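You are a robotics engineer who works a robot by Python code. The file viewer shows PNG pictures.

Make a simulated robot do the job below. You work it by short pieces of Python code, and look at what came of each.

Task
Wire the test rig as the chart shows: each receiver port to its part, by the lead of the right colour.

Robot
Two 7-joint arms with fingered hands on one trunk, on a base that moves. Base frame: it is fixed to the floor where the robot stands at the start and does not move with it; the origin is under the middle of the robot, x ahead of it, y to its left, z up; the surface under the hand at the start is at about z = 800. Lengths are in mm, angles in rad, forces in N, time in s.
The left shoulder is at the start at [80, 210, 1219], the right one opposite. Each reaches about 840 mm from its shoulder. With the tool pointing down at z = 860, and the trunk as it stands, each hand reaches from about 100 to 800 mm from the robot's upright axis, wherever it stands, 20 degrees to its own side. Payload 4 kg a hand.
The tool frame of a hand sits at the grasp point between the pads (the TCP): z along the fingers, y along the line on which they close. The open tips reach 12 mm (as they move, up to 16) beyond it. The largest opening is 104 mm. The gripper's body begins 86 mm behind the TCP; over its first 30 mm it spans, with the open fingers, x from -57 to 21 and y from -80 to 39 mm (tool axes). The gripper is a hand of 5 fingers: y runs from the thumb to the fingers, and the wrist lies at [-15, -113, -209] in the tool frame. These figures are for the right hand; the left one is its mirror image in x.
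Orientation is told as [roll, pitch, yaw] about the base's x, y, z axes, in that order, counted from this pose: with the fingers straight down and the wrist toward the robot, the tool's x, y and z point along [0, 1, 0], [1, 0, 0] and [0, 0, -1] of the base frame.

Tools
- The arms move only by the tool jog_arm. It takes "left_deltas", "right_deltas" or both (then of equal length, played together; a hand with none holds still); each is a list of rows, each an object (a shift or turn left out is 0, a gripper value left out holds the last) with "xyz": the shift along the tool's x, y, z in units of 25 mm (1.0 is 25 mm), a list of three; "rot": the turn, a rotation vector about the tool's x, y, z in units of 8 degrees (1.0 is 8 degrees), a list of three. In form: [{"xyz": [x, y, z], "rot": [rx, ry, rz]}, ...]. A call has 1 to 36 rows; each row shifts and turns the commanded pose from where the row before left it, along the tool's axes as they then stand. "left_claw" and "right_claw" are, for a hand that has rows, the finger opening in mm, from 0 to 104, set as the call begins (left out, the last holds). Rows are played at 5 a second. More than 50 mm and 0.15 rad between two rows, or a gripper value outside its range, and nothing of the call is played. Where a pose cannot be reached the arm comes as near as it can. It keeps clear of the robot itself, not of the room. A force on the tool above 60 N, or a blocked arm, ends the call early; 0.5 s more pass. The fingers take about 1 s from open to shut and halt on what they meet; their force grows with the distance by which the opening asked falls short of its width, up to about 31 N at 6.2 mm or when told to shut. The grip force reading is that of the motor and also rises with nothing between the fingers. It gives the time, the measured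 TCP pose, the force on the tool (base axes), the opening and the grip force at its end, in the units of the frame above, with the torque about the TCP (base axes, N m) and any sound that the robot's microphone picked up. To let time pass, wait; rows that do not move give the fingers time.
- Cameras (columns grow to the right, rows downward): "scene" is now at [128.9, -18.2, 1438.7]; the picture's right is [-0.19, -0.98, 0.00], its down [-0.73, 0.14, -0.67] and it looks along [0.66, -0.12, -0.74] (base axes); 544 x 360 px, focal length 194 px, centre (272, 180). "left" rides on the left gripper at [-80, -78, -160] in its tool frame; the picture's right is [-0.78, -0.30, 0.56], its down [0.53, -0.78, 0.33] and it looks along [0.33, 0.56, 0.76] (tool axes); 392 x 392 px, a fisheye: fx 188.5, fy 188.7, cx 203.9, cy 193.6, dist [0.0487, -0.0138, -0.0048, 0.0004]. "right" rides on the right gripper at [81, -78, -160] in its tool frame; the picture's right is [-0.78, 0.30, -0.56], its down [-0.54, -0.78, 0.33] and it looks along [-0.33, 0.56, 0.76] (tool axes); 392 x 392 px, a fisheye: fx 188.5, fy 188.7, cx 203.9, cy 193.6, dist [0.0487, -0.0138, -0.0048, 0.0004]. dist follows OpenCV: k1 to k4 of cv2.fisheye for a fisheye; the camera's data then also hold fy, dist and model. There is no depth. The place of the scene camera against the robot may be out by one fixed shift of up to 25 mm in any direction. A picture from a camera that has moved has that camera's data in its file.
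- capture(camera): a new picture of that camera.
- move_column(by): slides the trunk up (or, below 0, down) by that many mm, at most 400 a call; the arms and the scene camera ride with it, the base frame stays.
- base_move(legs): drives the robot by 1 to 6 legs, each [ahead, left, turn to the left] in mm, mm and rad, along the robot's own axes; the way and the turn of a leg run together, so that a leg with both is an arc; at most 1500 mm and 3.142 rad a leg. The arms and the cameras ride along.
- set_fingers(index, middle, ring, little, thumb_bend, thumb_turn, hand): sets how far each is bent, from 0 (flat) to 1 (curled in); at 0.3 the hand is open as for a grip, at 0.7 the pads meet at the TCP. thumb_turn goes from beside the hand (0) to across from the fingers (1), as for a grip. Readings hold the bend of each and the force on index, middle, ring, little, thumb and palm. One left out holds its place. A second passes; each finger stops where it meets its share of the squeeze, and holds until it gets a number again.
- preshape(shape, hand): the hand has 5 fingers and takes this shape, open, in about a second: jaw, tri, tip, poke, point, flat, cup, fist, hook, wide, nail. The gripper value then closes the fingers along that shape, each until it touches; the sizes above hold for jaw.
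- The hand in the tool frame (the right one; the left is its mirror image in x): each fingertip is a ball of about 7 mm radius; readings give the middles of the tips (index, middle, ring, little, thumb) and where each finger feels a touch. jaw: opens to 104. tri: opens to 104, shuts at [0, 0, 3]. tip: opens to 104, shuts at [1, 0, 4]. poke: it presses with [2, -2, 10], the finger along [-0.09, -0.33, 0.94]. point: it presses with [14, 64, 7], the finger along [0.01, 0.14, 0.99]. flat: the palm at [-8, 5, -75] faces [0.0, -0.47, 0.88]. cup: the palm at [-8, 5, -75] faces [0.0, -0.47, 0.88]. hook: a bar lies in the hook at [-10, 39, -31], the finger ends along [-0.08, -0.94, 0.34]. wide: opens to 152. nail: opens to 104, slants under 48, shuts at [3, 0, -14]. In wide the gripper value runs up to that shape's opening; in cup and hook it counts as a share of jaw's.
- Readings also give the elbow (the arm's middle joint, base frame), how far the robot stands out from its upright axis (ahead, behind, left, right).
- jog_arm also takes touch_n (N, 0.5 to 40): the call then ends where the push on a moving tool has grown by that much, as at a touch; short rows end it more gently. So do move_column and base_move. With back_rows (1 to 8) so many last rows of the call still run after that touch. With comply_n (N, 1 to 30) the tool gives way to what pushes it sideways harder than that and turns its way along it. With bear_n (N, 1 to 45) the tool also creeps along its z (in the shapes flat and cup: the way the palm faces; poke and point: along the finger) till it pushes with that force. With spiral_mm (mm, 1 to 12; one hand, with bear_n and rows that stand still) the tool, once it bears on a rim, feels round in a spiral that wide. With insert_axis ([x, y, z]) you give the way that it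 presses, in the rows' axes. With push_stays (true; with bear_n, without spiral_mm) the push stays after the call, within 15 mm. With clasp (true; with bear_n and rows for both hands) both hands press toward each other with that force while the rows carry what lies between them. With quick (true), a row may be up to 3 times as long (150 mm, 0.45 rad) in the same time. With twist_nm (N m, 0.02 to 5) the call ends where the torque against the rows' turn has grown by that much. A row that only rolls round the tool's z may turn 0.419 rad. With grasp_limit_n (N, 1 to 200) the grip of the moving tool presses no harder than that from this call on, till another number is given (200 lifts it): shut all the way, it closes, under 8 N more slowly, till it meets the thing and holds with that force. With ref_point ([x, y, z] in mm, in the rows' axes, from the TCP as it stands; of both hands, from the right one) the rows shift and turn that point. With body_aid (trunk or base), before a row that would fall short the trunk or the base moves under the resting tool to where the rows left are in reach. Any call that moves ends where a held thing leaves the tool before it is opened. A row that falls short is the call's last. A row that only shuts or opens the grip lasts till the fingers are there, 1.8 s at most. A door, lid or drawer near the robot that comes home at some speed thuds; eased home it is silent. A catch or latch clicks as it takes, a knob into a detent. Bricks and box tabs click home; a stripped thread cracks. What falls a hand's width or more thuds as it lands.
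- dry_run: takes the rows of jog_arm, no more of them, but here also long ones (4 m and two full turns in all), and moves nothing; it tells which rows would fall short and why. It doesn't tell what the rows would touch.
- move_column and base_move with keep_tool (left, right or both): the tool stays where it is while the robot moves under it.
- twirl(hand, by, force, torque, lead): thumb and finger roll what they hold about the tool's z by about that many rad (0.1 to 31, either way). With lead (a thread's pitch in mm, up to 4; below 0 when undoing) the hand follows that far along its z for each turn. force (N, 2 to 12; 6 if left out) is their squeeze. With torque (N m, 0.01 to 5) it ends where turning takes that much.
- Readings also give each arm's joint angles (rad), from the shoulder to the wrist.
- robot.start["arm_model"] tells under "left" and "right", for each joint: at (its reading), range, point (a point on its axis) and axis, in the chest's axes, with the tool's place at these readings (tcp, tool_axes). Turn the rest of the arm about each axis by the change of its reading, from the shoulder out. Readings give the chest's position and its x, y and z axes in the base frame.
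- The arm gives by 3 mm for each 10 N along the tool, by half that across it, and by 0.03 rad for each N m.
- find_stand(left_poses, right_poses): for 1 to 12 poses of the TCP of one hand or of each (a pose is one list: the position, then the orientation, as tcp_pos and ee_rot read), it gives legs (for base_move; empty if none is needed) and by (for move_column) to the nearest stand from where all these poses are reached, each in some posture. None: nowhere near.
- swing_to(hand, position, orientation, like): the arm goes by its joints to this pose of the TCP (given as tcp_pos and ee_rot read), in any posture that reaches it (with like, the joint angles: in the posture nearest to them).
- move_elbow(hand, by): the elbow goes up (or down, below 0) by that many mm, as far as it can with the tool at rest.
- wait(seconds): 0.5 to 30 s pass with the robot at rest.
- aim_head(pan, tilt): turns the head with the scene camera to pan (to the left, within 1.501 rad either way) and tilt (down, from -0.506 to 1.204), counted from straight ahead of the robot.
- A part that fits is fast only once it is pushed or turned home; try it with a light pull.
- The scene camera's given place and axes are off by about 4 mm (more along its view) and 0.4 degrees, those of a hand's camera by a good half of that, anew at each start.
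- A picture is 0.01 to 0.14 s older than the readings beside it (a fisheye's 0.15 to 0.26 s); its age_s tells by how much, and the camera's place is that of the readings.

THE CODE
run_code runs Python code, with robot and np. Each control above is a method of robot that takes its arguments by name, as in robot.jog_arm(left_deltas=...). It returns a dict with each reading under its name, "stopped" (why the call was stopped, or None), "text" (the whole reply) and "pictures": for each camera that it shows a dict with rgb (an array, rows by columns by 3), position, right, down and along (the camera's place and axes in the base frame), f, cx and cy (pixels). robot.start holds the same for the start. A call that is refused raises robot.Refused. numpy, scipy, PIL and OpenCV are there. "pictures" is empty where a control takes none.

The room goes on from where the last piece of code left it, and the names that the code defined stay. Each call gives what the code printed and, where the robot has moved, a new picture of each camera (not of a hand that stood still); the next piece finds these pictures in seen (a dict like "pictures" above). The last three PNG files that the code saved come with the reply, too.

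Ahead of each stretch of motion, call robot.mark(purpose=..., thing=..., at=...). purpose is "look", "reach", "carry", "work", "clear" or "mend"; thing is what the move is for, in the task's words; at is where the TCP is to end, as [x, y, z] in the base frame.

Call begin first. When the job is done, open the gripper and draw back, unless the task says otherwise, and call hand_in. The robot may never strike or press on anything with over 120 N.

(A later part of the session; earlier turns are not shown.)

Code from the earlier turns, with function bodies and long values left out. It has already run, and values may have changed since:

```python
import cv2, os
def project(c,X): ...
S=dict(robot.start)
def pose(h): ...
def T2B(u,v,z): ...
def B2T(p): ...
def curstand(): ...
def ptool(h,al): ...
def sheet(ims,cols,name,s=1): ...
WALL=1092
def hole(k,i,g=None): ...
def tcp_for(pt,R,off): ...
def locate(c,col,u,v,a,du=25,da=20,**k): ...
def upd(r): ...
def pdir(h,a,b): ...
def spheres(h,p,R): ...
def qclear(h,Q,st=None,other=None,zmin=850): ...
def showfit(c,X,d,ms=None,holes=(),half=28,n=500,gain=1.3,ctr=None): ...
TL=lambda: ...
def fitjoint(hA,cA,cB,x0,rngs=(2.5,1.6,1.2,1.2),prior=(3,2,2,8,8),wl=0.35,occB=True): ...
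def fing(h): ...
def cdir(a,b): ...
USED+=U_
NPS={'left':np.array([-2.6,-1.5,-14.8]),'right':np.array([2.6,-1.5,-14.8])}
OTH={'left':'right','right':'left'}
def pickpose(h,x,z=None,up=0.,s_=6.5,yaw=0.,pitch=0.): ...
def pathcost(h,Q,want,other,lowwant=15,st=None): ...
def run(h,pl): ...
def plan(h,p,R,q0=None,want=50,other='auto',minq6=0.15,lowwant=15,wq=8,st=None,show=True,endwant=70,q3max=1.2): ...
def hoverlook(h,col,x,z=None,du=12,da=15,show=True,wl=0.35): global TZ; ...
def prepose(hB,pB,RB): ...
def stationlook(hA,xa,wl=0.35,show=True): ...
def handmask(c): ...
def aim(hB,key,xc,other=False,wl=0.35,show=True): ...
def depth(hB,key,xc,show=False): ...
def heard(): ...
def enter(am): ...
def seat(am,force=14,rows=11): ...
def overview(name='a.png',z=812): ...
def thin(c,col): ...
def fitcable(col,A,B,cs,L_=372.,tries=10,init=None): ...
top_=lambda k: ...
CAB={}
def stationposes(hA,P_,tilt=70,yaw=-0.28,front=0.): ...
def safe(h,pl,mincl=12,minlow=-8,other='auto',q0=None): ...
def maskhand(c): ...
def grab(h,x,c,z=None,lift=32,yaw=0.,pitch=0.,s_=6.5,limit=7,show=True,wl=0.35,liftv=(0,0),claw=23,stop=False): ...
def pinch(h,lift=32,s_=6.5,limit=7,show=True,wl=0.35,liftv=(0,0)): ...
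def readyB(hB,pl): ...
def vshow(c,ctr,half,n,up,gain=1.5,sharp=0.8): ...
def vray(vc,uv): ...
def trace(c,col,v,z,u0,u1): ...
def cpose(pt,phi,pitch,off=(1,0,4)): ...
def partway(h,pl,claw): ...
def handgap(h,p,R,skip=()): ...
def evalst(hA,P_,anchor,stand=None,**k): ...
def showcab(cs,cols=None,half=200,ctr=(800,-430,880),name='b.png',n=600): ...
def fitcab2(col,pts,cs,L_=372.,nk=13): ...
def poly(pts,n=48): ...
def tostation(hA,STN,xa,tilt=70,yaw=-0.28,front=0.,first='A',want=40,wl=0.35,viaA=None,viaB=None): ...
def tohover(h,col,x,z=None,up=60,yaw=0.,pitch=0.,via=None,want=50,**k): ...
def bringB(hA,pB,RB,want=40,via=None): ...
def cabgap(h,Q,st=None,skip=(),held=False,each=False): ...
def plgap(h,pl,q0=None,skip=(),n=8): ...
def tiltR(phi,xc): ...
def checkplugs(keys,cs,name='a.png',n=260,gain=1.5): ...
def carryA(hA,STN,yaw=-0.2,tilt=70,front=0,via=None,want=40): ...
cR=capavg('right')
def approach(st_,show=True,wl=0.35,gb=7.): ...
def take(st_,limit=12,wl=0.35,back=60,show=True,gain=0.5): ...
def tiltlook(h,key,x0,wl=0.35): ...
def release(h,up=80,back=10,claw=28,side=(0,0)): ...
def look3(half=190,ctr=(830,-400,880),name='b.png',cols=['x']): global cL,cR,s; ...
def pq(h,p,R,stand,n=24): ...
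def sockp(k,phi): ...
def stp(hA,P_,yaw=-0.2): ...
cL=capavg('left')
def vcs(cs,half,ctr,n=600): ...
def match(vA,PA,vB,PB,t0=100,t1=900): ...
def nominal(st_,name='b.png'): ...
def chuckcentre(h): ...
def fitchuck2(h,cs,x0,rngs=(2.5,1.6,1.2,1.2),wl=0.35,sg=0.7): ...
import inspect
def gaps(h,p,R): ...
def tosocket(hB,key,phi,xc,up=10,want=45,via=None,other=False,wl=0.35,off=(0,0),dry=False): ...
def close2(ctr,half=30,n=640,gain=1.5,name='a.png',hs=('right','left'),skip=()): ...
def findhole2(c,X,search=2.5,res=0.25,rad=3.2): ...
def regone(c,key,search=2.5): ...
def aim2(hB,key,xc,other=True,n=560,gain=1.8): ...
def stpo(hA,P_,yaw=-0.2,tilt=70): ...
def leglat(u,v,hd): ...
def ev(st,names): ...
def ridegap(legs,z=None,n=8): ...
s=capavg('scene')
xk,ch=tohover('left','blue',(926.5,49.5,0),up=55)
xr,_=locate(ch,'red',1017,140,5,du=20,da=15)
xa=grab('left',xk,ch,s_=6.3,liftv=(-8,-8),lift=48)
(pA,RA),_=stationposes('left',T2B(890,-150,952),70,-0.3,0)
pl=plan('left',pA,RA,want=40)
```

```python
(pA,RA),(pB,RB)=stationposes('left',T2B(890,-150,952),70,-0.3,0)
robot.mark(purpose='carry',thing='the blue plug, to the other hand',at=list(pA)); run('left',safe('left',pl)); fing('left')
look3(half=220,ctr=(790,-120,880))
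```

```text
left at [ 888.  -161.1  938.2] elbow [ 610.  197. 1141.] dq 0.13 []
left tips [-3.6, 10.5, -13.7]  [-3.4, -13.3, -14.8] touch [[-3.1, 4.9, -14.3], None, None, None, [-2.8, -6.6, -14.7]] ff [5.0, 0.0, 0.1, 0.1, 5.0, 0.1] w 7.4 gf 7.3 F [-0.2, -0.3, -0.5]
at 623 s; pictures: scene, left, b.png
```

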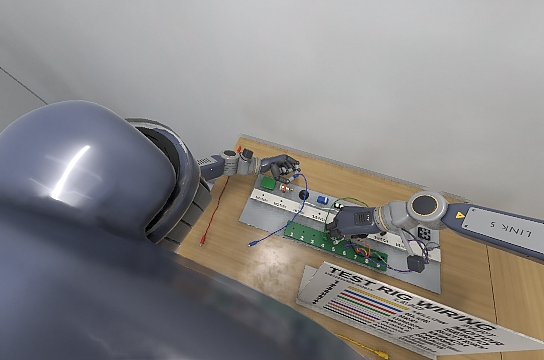

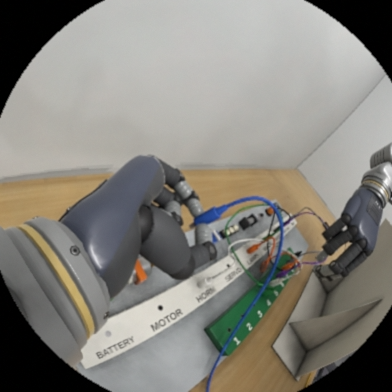

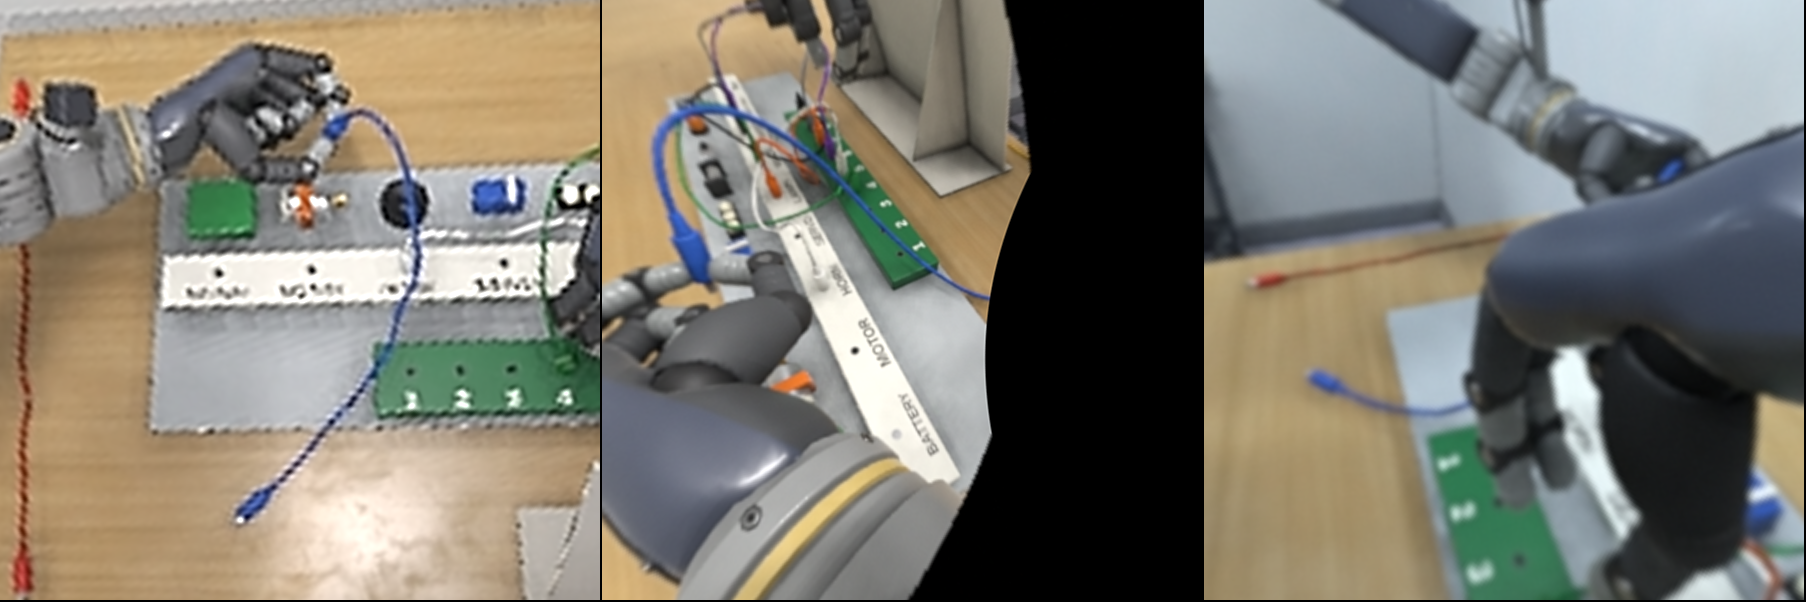

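```python
CAB['tmp']=poly([(890,-158,972),(880,-178,1005),(840,-190,1000),(795,-185,940),(755,-165,860),(720,-140,815),(660,-90,806)])
showcab([s,cL,cR],['tmp'],half=220,ctr=(790,-120,880))
pre=prepose('right',pB,RB); print(B2T(pre[0]))
pl=plan('right',*pre,want=40); plgap('right',pl)
```

```text
[ 932.59 -181.51  973.82]
direct q [ 0.13  1.31 -1.99  1.21 -0.51  0.35  1.77] E [ 739. -575. 1266.] cl [49. 67. 86. 92. 68. 47. 39. 32.] low [81. 81. 83. 86. 89. 93. 96. 98.] [[777.0, -315.0, 952.0], [822.0, -277.0, 957.0], [862.0, -241.0, 963.0], [900.0, -209.0, 970.0]]
   gap tmp [107  84  59  34  17   6   4  22  35]
at 623 s; pictures: b.png
```

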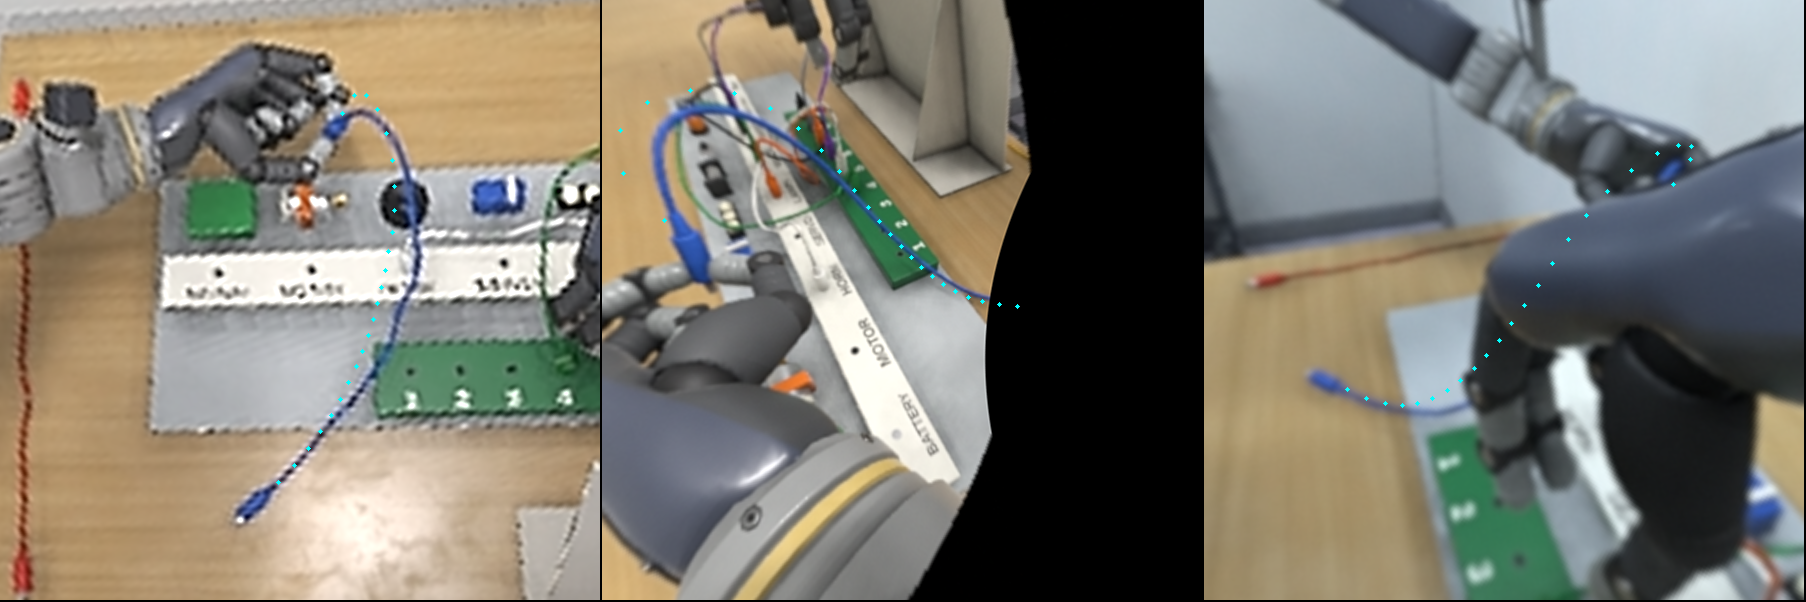

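```python
def bringB2(hA,pB,RB,wp,want=40,dry=False):
    hB=OTH[hA]; pre=prepose(hB,pB,RB)
    pl=plan(hB,T2B(*wp),pre[1],want=want); pl+=plan(hB,*pre,q0=pl[-1][2],want=want); plgap(hB,pl); safe(hB,pl)
    if dry: return pl
    robot.mark(purpose='reach',thing='the plug in the other hand',at=list(pB))
    q_=S[hB+'_joint angles']; readyB(hB,pl); run(hB,pl)
pl=bringB2('left',pB,RB,(920,-250,975),dry=True)
if min(v.min() for v in cabgap('right',np.array([S['right_joint angles']])+(pl[0][2]-np.array(S['right_joint angles']))*np.linspace(0,1,9)[:,None],each=True).values())>22:
    bringB2('left',pB,RB,(920,-250,975)); st_=stationlook('left',xa)
```

```text
direct q [ 0.34  1.34 -2.03  1.31 -0.44  0.42  1.63] E [ 709. -625. 1274.] cl [ 49.  63.  79.  94. 103.  89.  79.  78.] low [81. 82. 84. 86. 89. 93. 96. 99.] [[772.0, -323.0, 953.0], [810.0, -298.0, 958.0], [848.0, -277.0, 964.0], [885.0, -261.0, 970.0]]
direct q [ 0.13  1.31 -1.99  1.21 -0.51  0.35  1.77] E [ 739. -575. 1266.] cl [78. 71. 65. 60. 53. 45. 38. 32.] low [99. 99. 99. 98. 98. 98. 98. 98.] [[924.0, -241.0, 976.0], [927.0, -226.0, 975.0], [930.0, -212.0, 975.0], [932.0, -197.0, 975.0]]
direct q [ 0.34  1.34 -2.03  1.31 -0.44  0.42  1.63] E [ 709. -625. 1274.] cl [ 49.  63.  79.  94. 103.  89.  79.  78.] low [81. 82. 84. 86. 89. 93. 96. 99.] [[772.0, -323.0, 953.0], [810.0, -298.0, 958.0], [848.0, -277.0, 964.0], [885.0, -261.0, 970.0]]
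direct q [ 0.13  1.31 -1.99  1.21 -0.51  0.35  1.77] E [ 739. -575. 1266.] cl [78. 71. 65. 60. 53. 45. 38. 32.] low [99. 99. 99. 98. 98. 98. 98. 98.] [[924.0, -241.0, 976.0], [927.0, -226.0, 975.0], [930.0, -212.0, 975.0], [932.0, -197.0, 975.0]]
right at [ 932.  -181.6  973.4] elbow [ 740. -575. 1273.] dq 0.07 []
own [-11.13  -2.51 -13.4   -5.27  -0.86] sd [0.5 0.6 1.  5.7 3.2] rms 0.09
joint [-11.62  -2.85 -14.33   5.11   5.37] sd [0.2 0.1 0.2 1.  0.6] rms 0.37
holes 5 4 in B [50.29  8.   23.11] [-0.09 -0.09  0.99]
at 627 s; pictures: scene, right, a.png
```

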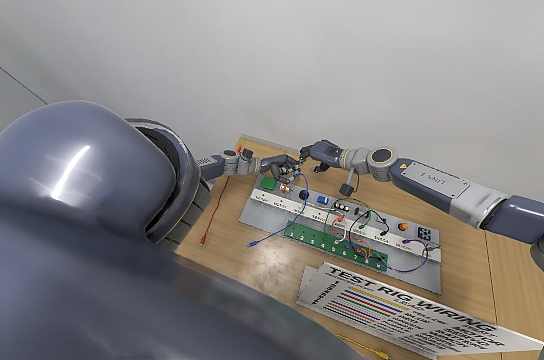

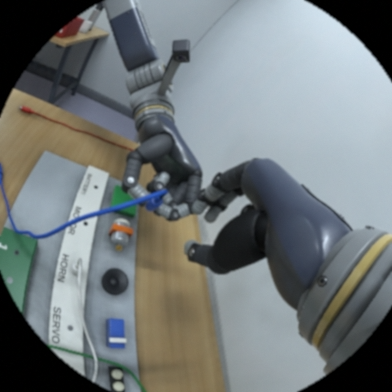

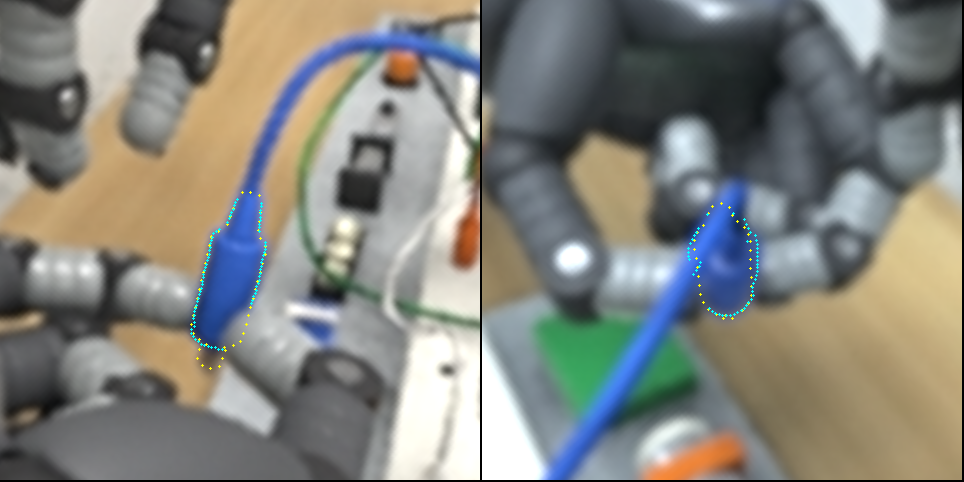

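```python
x0=np.array([-11.0,-2.5,-13.8,-1,1.5])
xa2,X,d,ms=fitjoint('left',st_['cA'],st_['cB'],x0,prior=(1,1,1,0.7,0.7)); cur=st_['cur']; print(cur[1].T@(X-cur[0]),cur[1].T@d)
sheet([showfit(c_,X,d,ms,n=480,half=35,ctr=X-8*d) for c_ in(st_['cA'],st_['cB'])],2,'a.png')
```

```text
joint [-11.31  -2.43 -13.51  -0.96   1.91] sd [0.2 0.1 0.2 0.6 0.5] rms 0.40
[49.87  7.18 23.43] [-0.03  0.02  1.  ]
at 627 s; pictures: a.png
```

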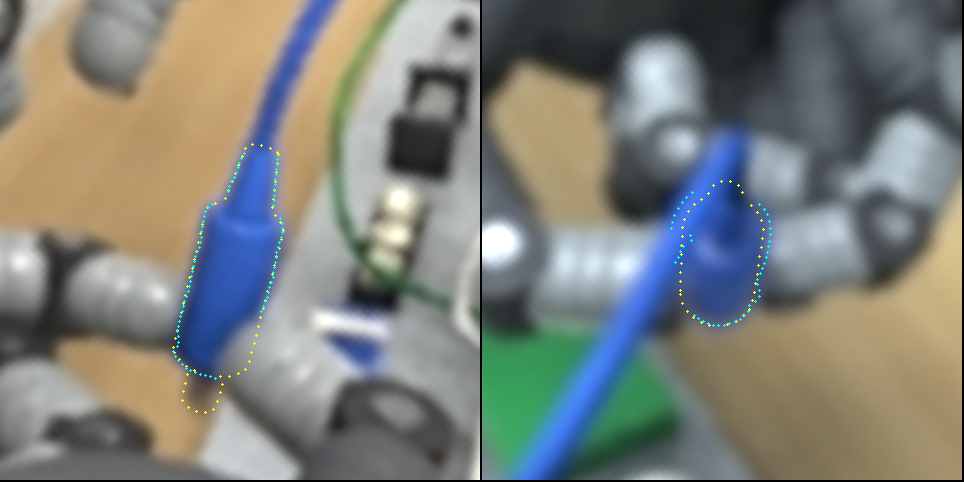

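```python
st_.update(xa=xa2,X=X,d=d); st_=approach(st_,gb=7.0); nominal(st_)
```

```text
joint [-10.73  -2.49 -13.24  -4.11   2.54] sd [0.2 0.1 0.1 0.8 0.8] rms 0.37
in B [0.63 1.22 9.79] [-0.02  0.05  1.  ] ffA [5.1, 0.1, 0.0, 0.0, 5.0, 0.0] ffB [0.1, 0.0, 0.0, 0.0, 0.0, 0.1] elbow [ 736. -575. 1266.]
at 630 s; pictures: scene, right, a.png, b.png
```

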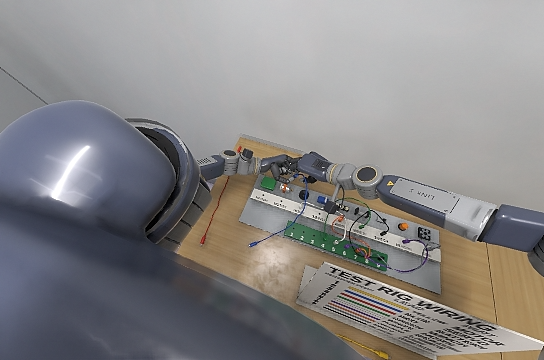

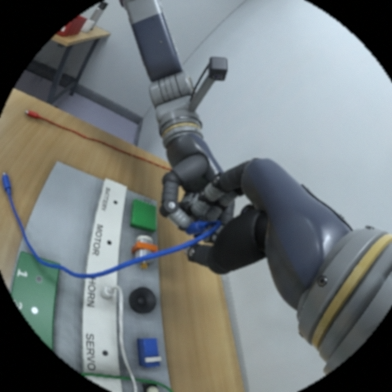

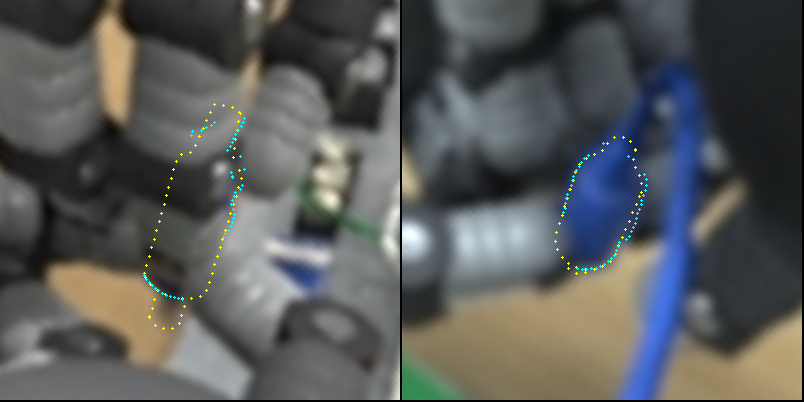

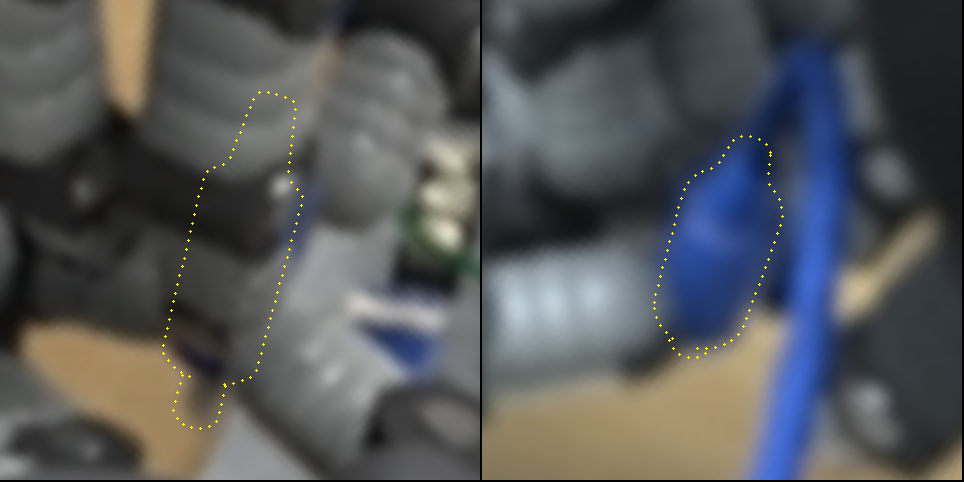

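```python
xc=take(st_,gain=0.8,back=80); print(xc)
del CAB['tmp']
H=hole('S',4); tipc=xc[:3]+TL()*cdir(*xc[3:])
for phi in (110,120,130,140,150):
    R=tiltR(phi,xc); print(phi,pq('right',tcp_for(H,R,tipc),R,curstand()),[{k:v for k,v in gaps('right',tcp_for(H+[0,0,dz],R,tipc),R).items() if v<25} for dz in (-10,20)])
pl=tosocket('right',('S',4),135,xc,up=12,want=40,via=[(840,-268,925,130)],dry=True)
pl=tosocket('right',('S',4),135,xc,up=12,want=40,dry=True)
```

```text
err [ 0.63 -0.58 -0.71]
right tips [8.9, 7.2, 5.1] [-8.9, 8.6, 3.1] [0.4, -9.9, 3.0] touch [[5.2, 5.0, 4.7], [-4.6, 5.4, 4.9], None, None, [-0.4, -3.5, 3.0]] ff [5.5, 3.3, 0.0, 0.0, 8.1, 0.0] w 2.2 gf 8.5 F [-0.42, 0.14, 0.16]
right tips [8.9, 7.2, 5.1] [-8.9, 9.2, 4.2] [0.4, -9.9, 3.0] touch [[4.8, 5.5, 4.0], [-4.7, 6.7, 5.0], None, None, [0.5, -4.8, 3.8]] ff [5.3, 4.2, 0.0, 0.0, 8.2, 0.0] w 1.9 gf 8.2 F [0.0, 0.3, -0.5]
chuck [-1.15  0.68 10.52  0.66 -0.78] sd [0.2 0.2 0.2 1.3 1.5] rms 0.20 tip in tool [-0.92  0.41 30.52]
[-1.15  0.68 10.52  0.66 -0.78]
110 (np.float64(127.54824149905113), np.float64(1.0860463196303025)) [{'orange': 13.0, 'green': -1.0, 'white': 4.0}, {'orange': 17.0, 'green': 21.0, 'white': 13.0}]
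120 (np.float64(132.10153902430125), np.float64(0.9901506587301305)) [{'orange': 22.0, 'green': 1.0, 'white': 3.0}, {'orange': 24.0, 'green': 21.0, 'white': 11.0}]
130 (np.float64(116.57453847146508), np.float64(0.8928982266714561)) [{'green': 3.0, 'white': 3.0}, {'green': 22.0, 'white': 10.0}]
140 (np.float64(103.58943525553059), np.float64(0.7962923923233161)) [{'green': 6.0, 'white': 3.0}, {'green': 23.0, 'white': 8.0}]
150 (np.float64(93.54077516693417), np.float64(0.7027422893049691)) [{'green': 9.0, 'white': 3.0}, {'white': 7.0}]
direct q [-0.01  1.42 -2.15  1.05 -0.66  1.07  1.26] E [ 762. -536. 1300.] cl [ 66.  71.  74.  85. 100. 111. 121. 109.] low [89. 79. 70. 63. 57. 54. 54. 56.] [[877.0, -169.0, 955.0], [865.0, -185.0, 941.0], [854.0, -208.0, 930.0], [846.0, -236.0, 925.0]]
direct q [-0.05  1.27 -2.16  0.89 -0.69  1.11  1.09] E [ 757. -522. 1257.] cl [109. 108. 108. 108. 108. 108. 108. 109.] low [56. 48. 39. 31. 23. 15.  6. -2.] [[841.0, -269.0, 918.0], [840.0, -271.0, 905.0], [839.0, -273.0, 893.0], [837.0, -275.0, 880.0]]
   gap green [149 139 130 120 111 103  90  74  61  55  49  43  37  32  28  25  21]
   gap white [85 74 59 43 29 17 13 20 31 25 20 16 13 11 11  9  6]
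direct q [-0.03  1.24 -2.09  0.89 -0.78  1.13  1.12] E [ 752. -528. 1246.] cl [ 66.  67.  68.  83.  93. 108. 119. 109.] low [89. 71. 55. 40. 26. 14.  4. -2.] [[879.0, -169.0, 948.0], [868.0, -185.0, 921.0], [856.0, -210.0, 898.0], [845.0, -241.0, 879.0]]
   gap green [149 135 119 104  88  72  56  40  21]
   gap white [85 70 53 35 18  4 -3  0  6]
at 639 s; pictures: scene, right, left, b.png
```

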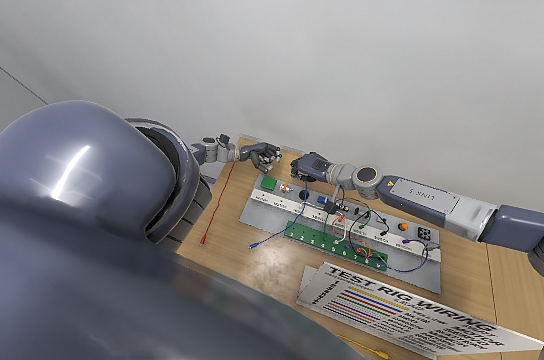

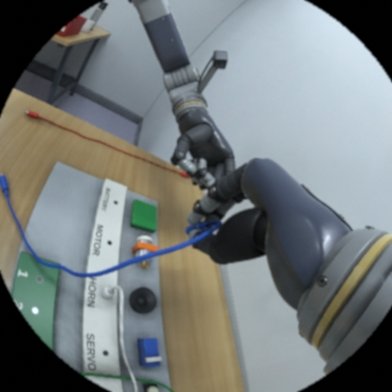

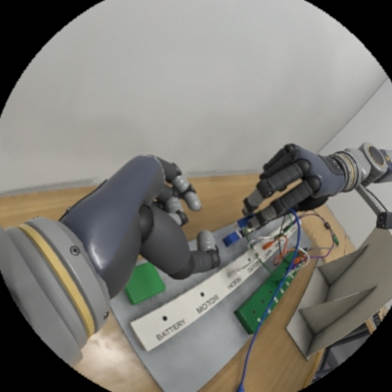

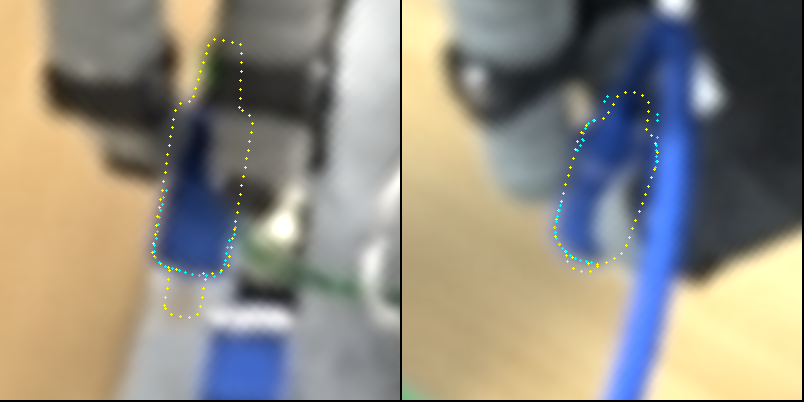

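```python
am=tosocket('right',('S',4),130,xc,up=12,want=40,via=[(830,-268,928,128)],other=True)
```

```text
direct q [ 0.02  1.44 -2.16  1.13 -0.66  1.01  1.31] E [ 759. -544. 1306.] cl [ 66.  72.  76.  87. 104. 113. 127. 122.] low [89. 80. 72. 66. 61. 58. 57. 59.] [[876.0, -169.0, 956.0], [861.0, -185.0, 943.0], [848.0, -207.0, 934.0], [838.0, -236.0, 928.0]]
direct q [-0.02  1.28 -2.18  0.93 -0.66  1.04  1.14] E [ 756. -531. 1260.] cl [122. 120. 119. 118. 117. 116. 116. 116.] low [59. 50. 42. 33. 24. 16.  7. -2.] [[833.0, -269.0, 920.0], [834.0, -271.0, 908.0], [835.0, -273.0, 894.0], [835.0, -275.0, 881.0]]
   gap green [149 140 131 122 114 106  92  76  63  57  51  44  39  33  28  25  20]
   gap white [85 74 59 43 29 18 17 26 37 32 26 22 18 15 14 11  6]
right at [ 833.8 -276.4  867. ] elbow [ 750. -529. 1258.] dq 0.01 []
right tips [8.9, 7.2, 5.1] [-9.2, 8.3, 3.0] [-0.5, -9.6, 3.8] touch [[4.7, 5.3, 4.8], [-5.1, 4.8, 5.0], None, None, [-1.1, -3.9, 3.3]] ff [6.2, 4.7, 0.0, 0.0, 8.0, 0.0] w 1.5 gf 8.5 F [0.3, -0.4, 0.0]
right holes ['P1', 'P2', 'P3'] err [0.07 0.12 0.1 ] shift [ 0.1 -0.1  0.2] [-0.1  0.   0.2]
chuck [-1.6   0.54 11.02 -3.01 -5.22] sd [0.3 0.4 0.6 1.9 2.5] rms 0.43 tip in tool [-2.65 -1.28 30.91]
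tip-hole: kept [-1.9   2.73 11.46] refit [ 0.51  2.56 11.06] axis [ 0.1  -0.02 -1.  ] hole seen off [0.02 0.44 0.  ] 0.81
at 642 s; pictures: scene, right, a.png
```

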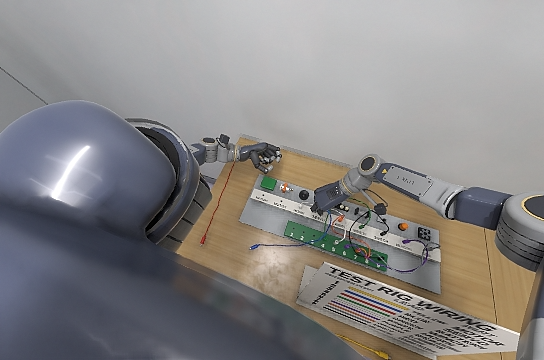

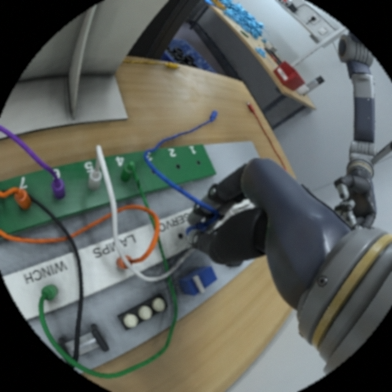

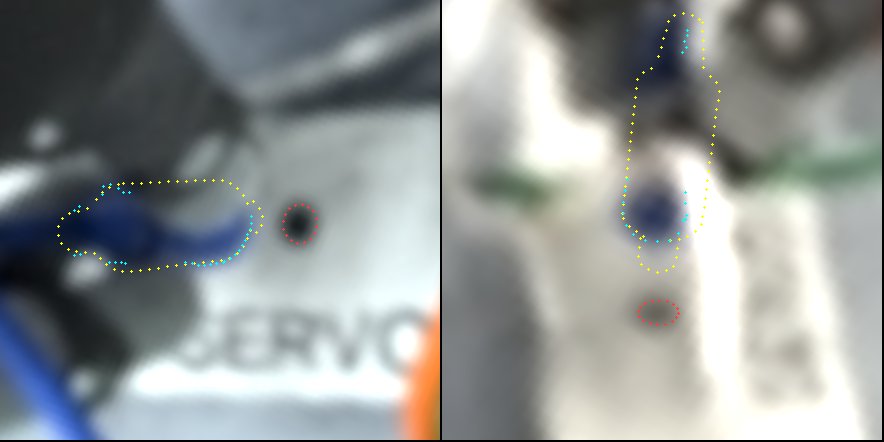

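```python
am['err']=T2B(-0.3,2.4,11.3); am['xc']=(am['xc']+xc)/2; t=enter(am)
if t[2]<-3: ok,t=seat(am,force=15); print(ok); fing('right')
```

```text
tip-hole [ 1.02  0.04 -3.09] holes 2 F [0.6, -0.6, 0.5] ff [6.7, 7.7, 0.1, 0.1, 11.3, 0.1] [] | stopped in row 6 (right hand): the force on the tool changed by as much as was asked; the commanded pose now lies on the row's line, as far along as the tool got
tip-hole [  0.7    0.72 -10.21] holes 2 F [0.3, -0.54, 11.54] ff [12.9, 12.5, 0.0, 0.0, 13.1, 0.0] ['heard: snap'] | None
True
right tips [8.2, 4.8, 4.2] [-8.4, 9.4, 3.1] [-0.1, -9.4, 2.7] touch [[5.4, 4.0, 4.5], [-4.8, 6.0, 6.2], None, None, [-0.1, -4.0, 3.0]] ff [12.9, 12.5, 0.0, 0.0, 13.1, 0.0] w 3.2 gf 11.2 F [0.3, -0.54, 11.54]
at 647 s; pictures: scene, right
```

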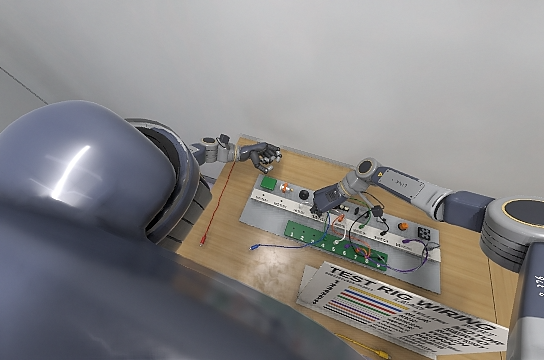

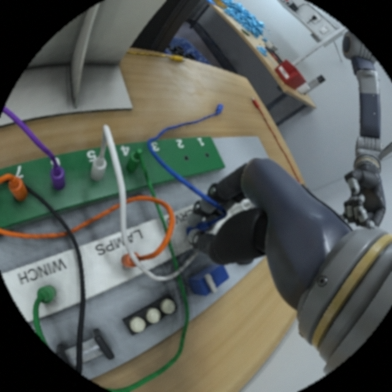

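```python
USED.append(('S',4)); release('right',up=150,back=45,claw=25)
look3(half=200,ctr=(770,-190,860)); print(B2T(pose('right')[0]),B2T(pose('left')[0]),curstand()[3])
```

```text
F [0.4, 0.2, 0.0] [0.0, 0.0, 0.0, 0.0, 0.0, 0.0]
[ 867.36 -248.35  994.6 ] [903.78 -81.03 952.5 ] 1334.8
at 651 s; pictures: scene, right, b.png
```

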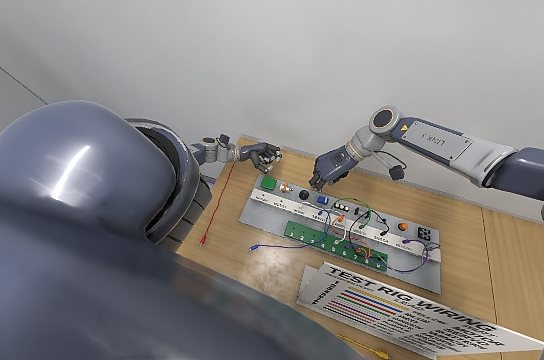

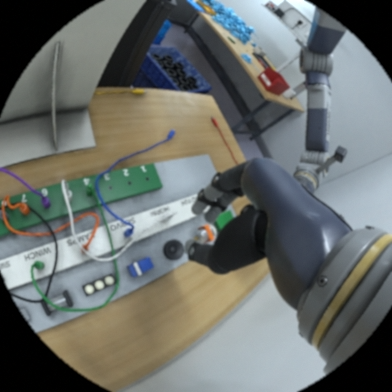

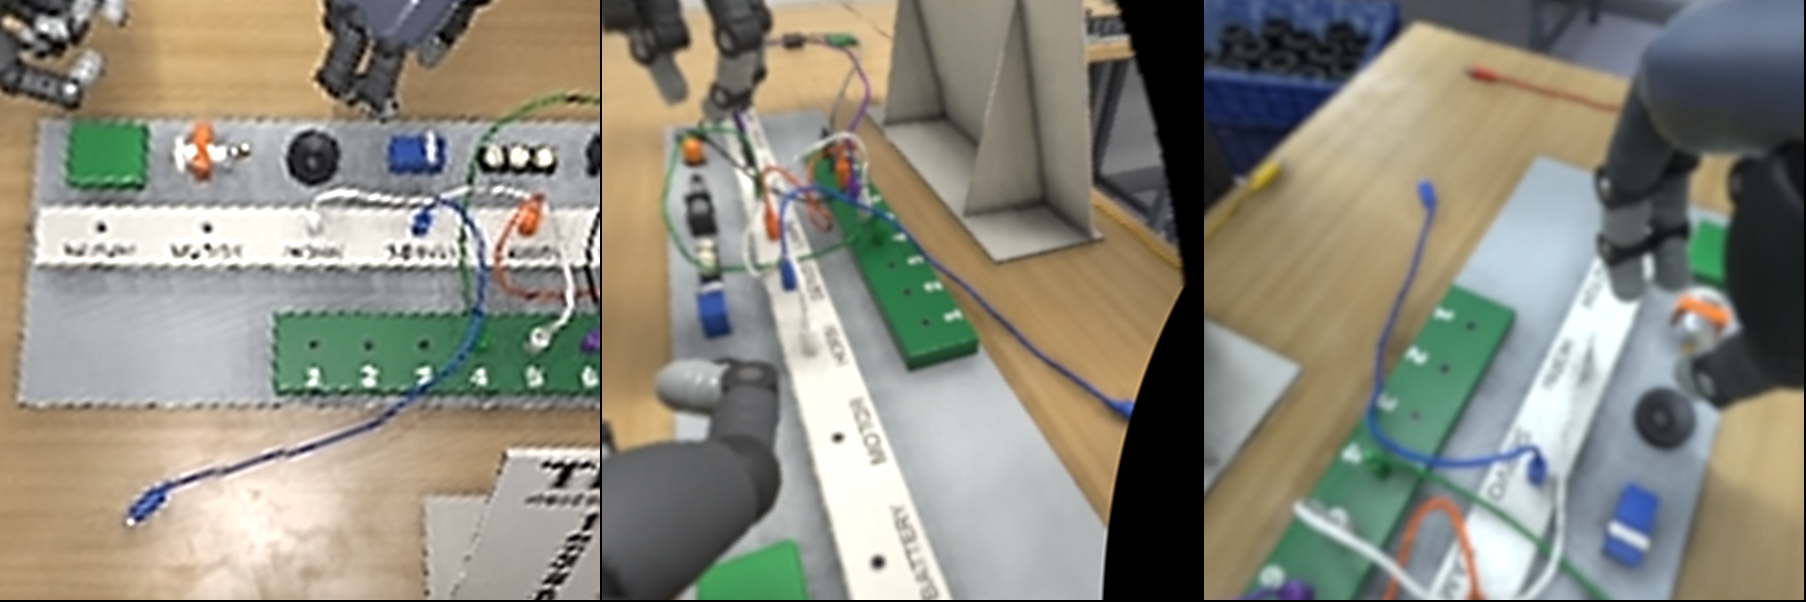

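```python
xb,_=locate(cR,'blue',638,-77,135,du=20,da=25)
c0=curstand()
for z in (1300,1285,1270,1255,1240):
    st=(*c0[:3],z); print(z,[(y,[int(pq('left',*pickpose('left',xr,yaw=y,up=up),st)[0]) for up in (0,50)]) for y in (5,10,15,20)],
      [[int(pq(h,p,R,st)[0]) for h,p,R in stpo('left',P_,yaw=y)] for P_,y in (((850,0,945),-0.45),((860,-20,945),-0.4),((830,-20,945),-0.55),((880,-20,945),-0.3))],int(pq('right',*sockp(('S',1),100),st)[0]))
for y in (5,10,15,20):
    p,R=pickpose('left',xr,yaw=y); X,r0=spheres('left',p,R); print(y,(WALL-B2T(X)[:,0]-r0).round(),B2T(p+np.array(S['left_fingertips'])@R.T).round()[:,:2].tolist())
```

```text
blue search [640.5 -86.5 130. ] 0.77 fit [641.12 -87.16 131.92] 0.19
1300 [(5, [-999, 11]), (10, [21, 21]), (15, [31, 31]), (20, [41, 41])] [[137, 119], [132, 123], [132, 111], [131, 120]] 95
1285 [(5, [11, 11]), (10, [21, 21]), (15, [31, 31]), (20, [41, 41])] [[137, 120], [132, 123], [132, 110], [131, 121]] 97
1270 [(5, [11, 11]), (10, [21, 21]), (15, [31, 31]), (20, [41, 41])] [[137, 115], [132, 117], [132, 109], [131, 113]] 93
1255 [(5, [11, 11]), (10, [21, 21]), (15, [31, 31]), (20, [41, 41])] [[137, 106], [132, 109], [132, 108], [131, 110]] 85
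1240 [(5, [11, 11]), (10, [21, 21]), (15, [31, 31]), (20, [41, 41])] [[137, 105], [132, 108], [132, 105], [131, 106]] 76
5 [ 14.  20.  14.  11. 127.  98.  53.  59.  47.  60.  55.  40.  24.   9.  37.   5.] [[1027.0, 119.0], [1035.0, 145.0], [1050.0, 150.0], [1061.0, 153.0], [1020.0, 158.0]]
10 [ 24.  27.  18.  11. 132. 105.  51.  60.  43.  64.  59.  39.  23.   9.  34.   3.] [[1029.0, 120.0], [1034.0, 146.0], [1049.0, 152.0], [1060.0, 156.0], [1018.0, 157.0]]
15 [ 33.  33.  21.  11. 137. 111.  49.  62.  40.  67.  64.  38.  22.   8.  31.   1.] [[1030.0, 120.0], [1034.0, 146.0], [1048.0, 154.0], [1058.0, 159.0], [1017.0, 157.0]]
20 [ 43.  39.  24.  11. 141. 117.  47.  63.  36.  71.  68.  37.  22.   8.  29.   0.] [[1032.0, 121.0], [1033.0, 147.0], [1047.0, 156.0], [1057.0, 162.0], [1015.0, 156.0]]
at 651 s; pictures: none, as the robot has not moved
```

```python
ims=[]
for c_,ctr,half in ((ch,T2B(1090,420,100),420),(cR,T2B(1090,700,100),600)):
    im,vc=vshow(c_,ctr,half,700,(0,0,1),1.3,0.5)
    for u_,col in ((1100,(255,0,0)),(1150,(0,160,0)),(1050,(0,0,255))):
        for v_ in np.arange(200,1400,60):
            q=project(vc,T2B(u_,v_,0)); cv2.circle(im,(int(q[0]),int(q[1])),2,col,-1)
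    ims.append(im)
sheet(ims,2,'a.png'); print(WALL,NPS); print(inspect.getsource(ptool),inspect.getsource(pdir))
```

```text
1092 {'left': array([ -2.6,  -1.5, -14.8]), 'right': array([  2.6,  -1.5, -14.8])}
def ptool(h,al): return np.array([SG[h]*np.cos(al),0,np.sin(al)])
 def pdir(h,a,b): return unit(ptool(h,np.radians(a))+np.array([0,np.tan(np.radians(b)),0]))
at 651 s; pictures: a.png
```

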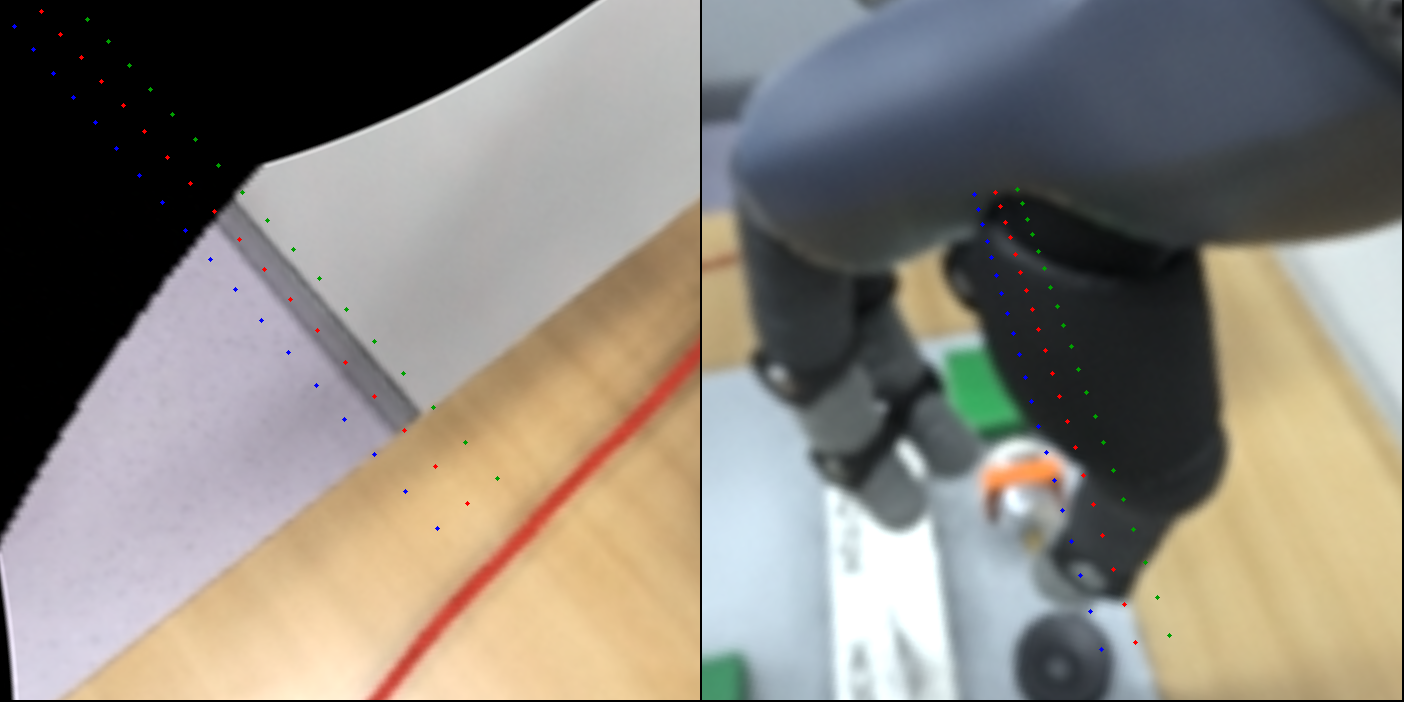

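```python
WALL=1100
robot.mark(purpose='reach',thing='a plug of the red lead',at=list(pickpose('left',xr)[0]))
r=upd(robot.move_column(by=-45)); print(r['stopped'],curstand()[3],B2T(pose('left')[0]),B2T(pose('right')[0]))
pl=plan('left',*pickpose('left',xr,up=55,yaw=8),want=25,endwant=30); plgap('left',pl); 
q0=np.array(S['left_joint angles']); Q=[q0[None]]
for _,_,q1 in pl: Q.append(q0+(q1-q0)*np.linspace(0,1,10)[1:,None]); q0=q1
cl,p_,lo=qclear('left',np.vstack(Q),None,('right',*pose('right'))); print(cl.round(),lo.round(),B2T(p_).round()[::2].tolist())
```

```text
None 1292.0 [902.83 -80.59 909.4 ] [ 866.92 -250.71  948.9 ]
via [ 1.43  0.95 -1.54  0.82  2.14 -1.3  -1.49] q [ 1.18  1.05 -1.32  0.57  1.73 -1.39 -1.83] E [ 737.  176. 1139.] cl [109. 112.  84.  64.  50.  39.  29.  20.] low [18. 25. 47. 49. 43. 39. 38. 39.] [[916.0, -63.0, 899.0], [953.0, 4.0, 875.0], [984.0, 64.0, 864.0], [1003.0, 99.0, 853.0], [1022.0, 130.0, 849.0]]
[109. 113. 117. 107.  96.  86.  77.  69.  62.  56.  51.  47.  43.  39.  35.  31.  27.  24.  20.] [876. 875. 875. 873. 866. 861. 856. 853. 850. 848. 845. 842. 840. 839. 838. 838. 838. 838. 839.] [[904.0, -84.0, 910.0], [923.0, -51.0, 893.0], [942.0, -16.0, 881.0], [960.0, 18.0, 872.0], [977.0, 49.0, 866.0], [989.0, 73.0, 861.0], [999.0, 91.0, 855.0], [1009.0, 109.0, 851.0], [1019.0, 124.0, 849.0], [1028.0, 139.0, 849.0]]
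at 652 s; pictures: scene, right, left
```

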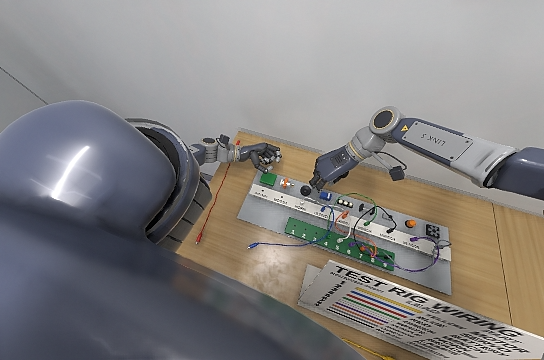

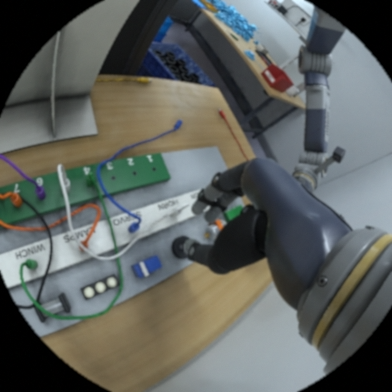

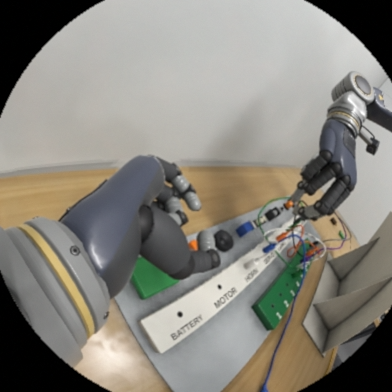

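```python
print(pq('left',*pickpose('left',xr,yaw=8),curstand()))
pl1=safe('left',[pl[-1]]); cl,p_,lo=qclear('left',np.array(S['left_joint angles'])+(pl1[0][2]-np.array(S['left_joint angles']))*np.linspace(0,1,12)[:,None],None,('right',*pose('right'))); print(cl.round(),lo.round())
run('left',pl1); xk,ch=hoverlook('left','red',xr)
```

```text
(np.float64(25.802152384048895), np.float64(0.2573231746958105))
[109. 114. 113.  98.  84.  70.  58.  47.  38.  30.  24.  20.] [876. 871. 868. 857. 848. 841. 837. 835. 835. 836. 837. 839.]
left at [1026.2  140.1  849. ] elbow [ 732.  176. 1130.] dq 0.09 []
red search [1017.65  140.55    5.  ] 0.85 fit [1017.39  140.32    4.5 ] 0.32
at 654 s; pictures: scene, left, a.png
```

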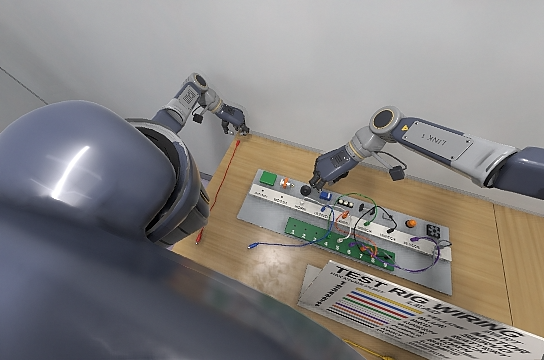

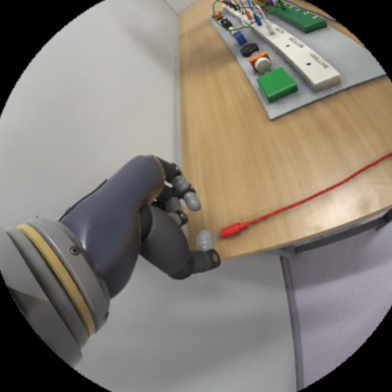

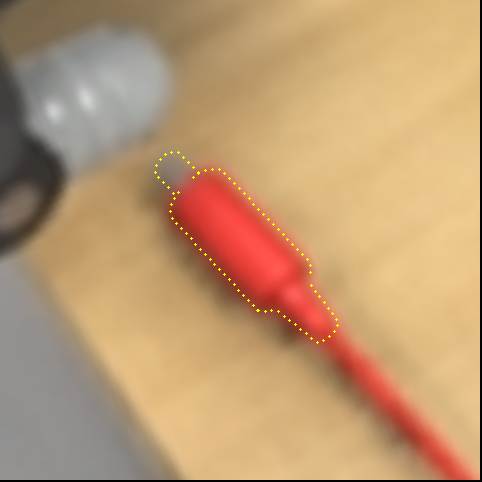

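```python
robot.mark(purpose='reach',thing='a plug of the red lead',at=list(pickpose('left',xk)[0]))
r=upd(robot.move_column(by=-30,keep_tool='right')); print(r['stopped'],curstand()[3],B2T(pose('left')[0]),B2T(pose('right')[0]))
xk,ch=hoverlook('left','red',xk,du=5,da=5)
print(pq('left',*pickpose('left',xk,yaw=6),curstand()))
```

```text
None 1260.6 [1026.62  138.51  818.3 ] [ 867.67 -249.7   948.3 ]
red search [1018.39  139.82    4.5 ] 0.87 fit [1018.19  139.94    5.74] 0.22
(np.float64(22.79485768721827), np.float64(0.42646506229893233))
at 656 s; pictures: scene, left, a.png
```

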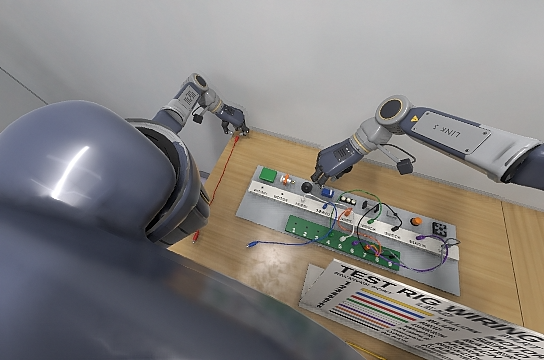

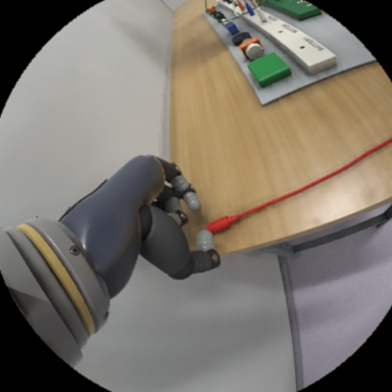

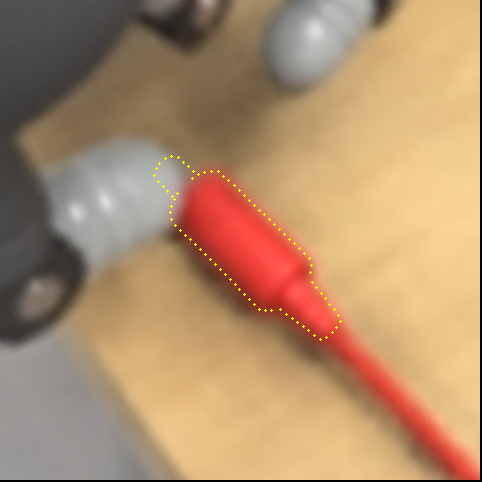

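```python
xa=grab('left',(xk+np.array([1017.4,140.3,4.5]))/2,ch,s_=6.2,yaw=6,liftv=(-14,-24),lift=48); print(xa)
(pA,RA),(pB,RB)=stationposes('left',T2B(862,-20,947),70,-0.4,0); pl=plan('left',pA,RA,want=20,lowwant=5); plgap('left',pl)
```

```text
down [1028.93  120.69  806.49 1019.6   157.27  807.19] [3.1, 0.0, 0.1, 0.1, 0.3, 0.0] [-0.07, -0.18, 1.82]
shut [6.8, 0.0, 0.1, 0.1, 4.9, 0.0] 8.5
left tips [-4.8, 8.9, -13.9]  [-3.3, -12.1, -16.1] touch [[-3.1, 4.9, -14.8], None, None, None, [-3.1, -7.7, -14.3]] ff [5.6, 0.0, 0.0, 0.0, 5.5, 0.1] w 7.3 gf 7.2 F [-0.5, -0.5, -0.3]
own [ -9.98  -2.89 -13.45  -1.71   4.83] sd [0.6 0.7 1.3 4.8 2.4] rms 0.10
[ -9.98  -2.89 -13.45  -1.71   4.83]
direct q [ 1.7   0.26 -0.82  1.4   1.47 -1.9  -0.3 ] E [587.  29. 967.] cl [ 38.  60.  81. 101. 121. 122. 107.  94.] low [32. 29. 33. 37. 21. 37. 50. 53.] [[980.0, 79.0, 841.0], [940.0, 39.0, 853.0], [908.0, 7.0, 875.0], [882.0, -16.0, 904.0]]
at 662 s; pictures: scene, left, b.png
```

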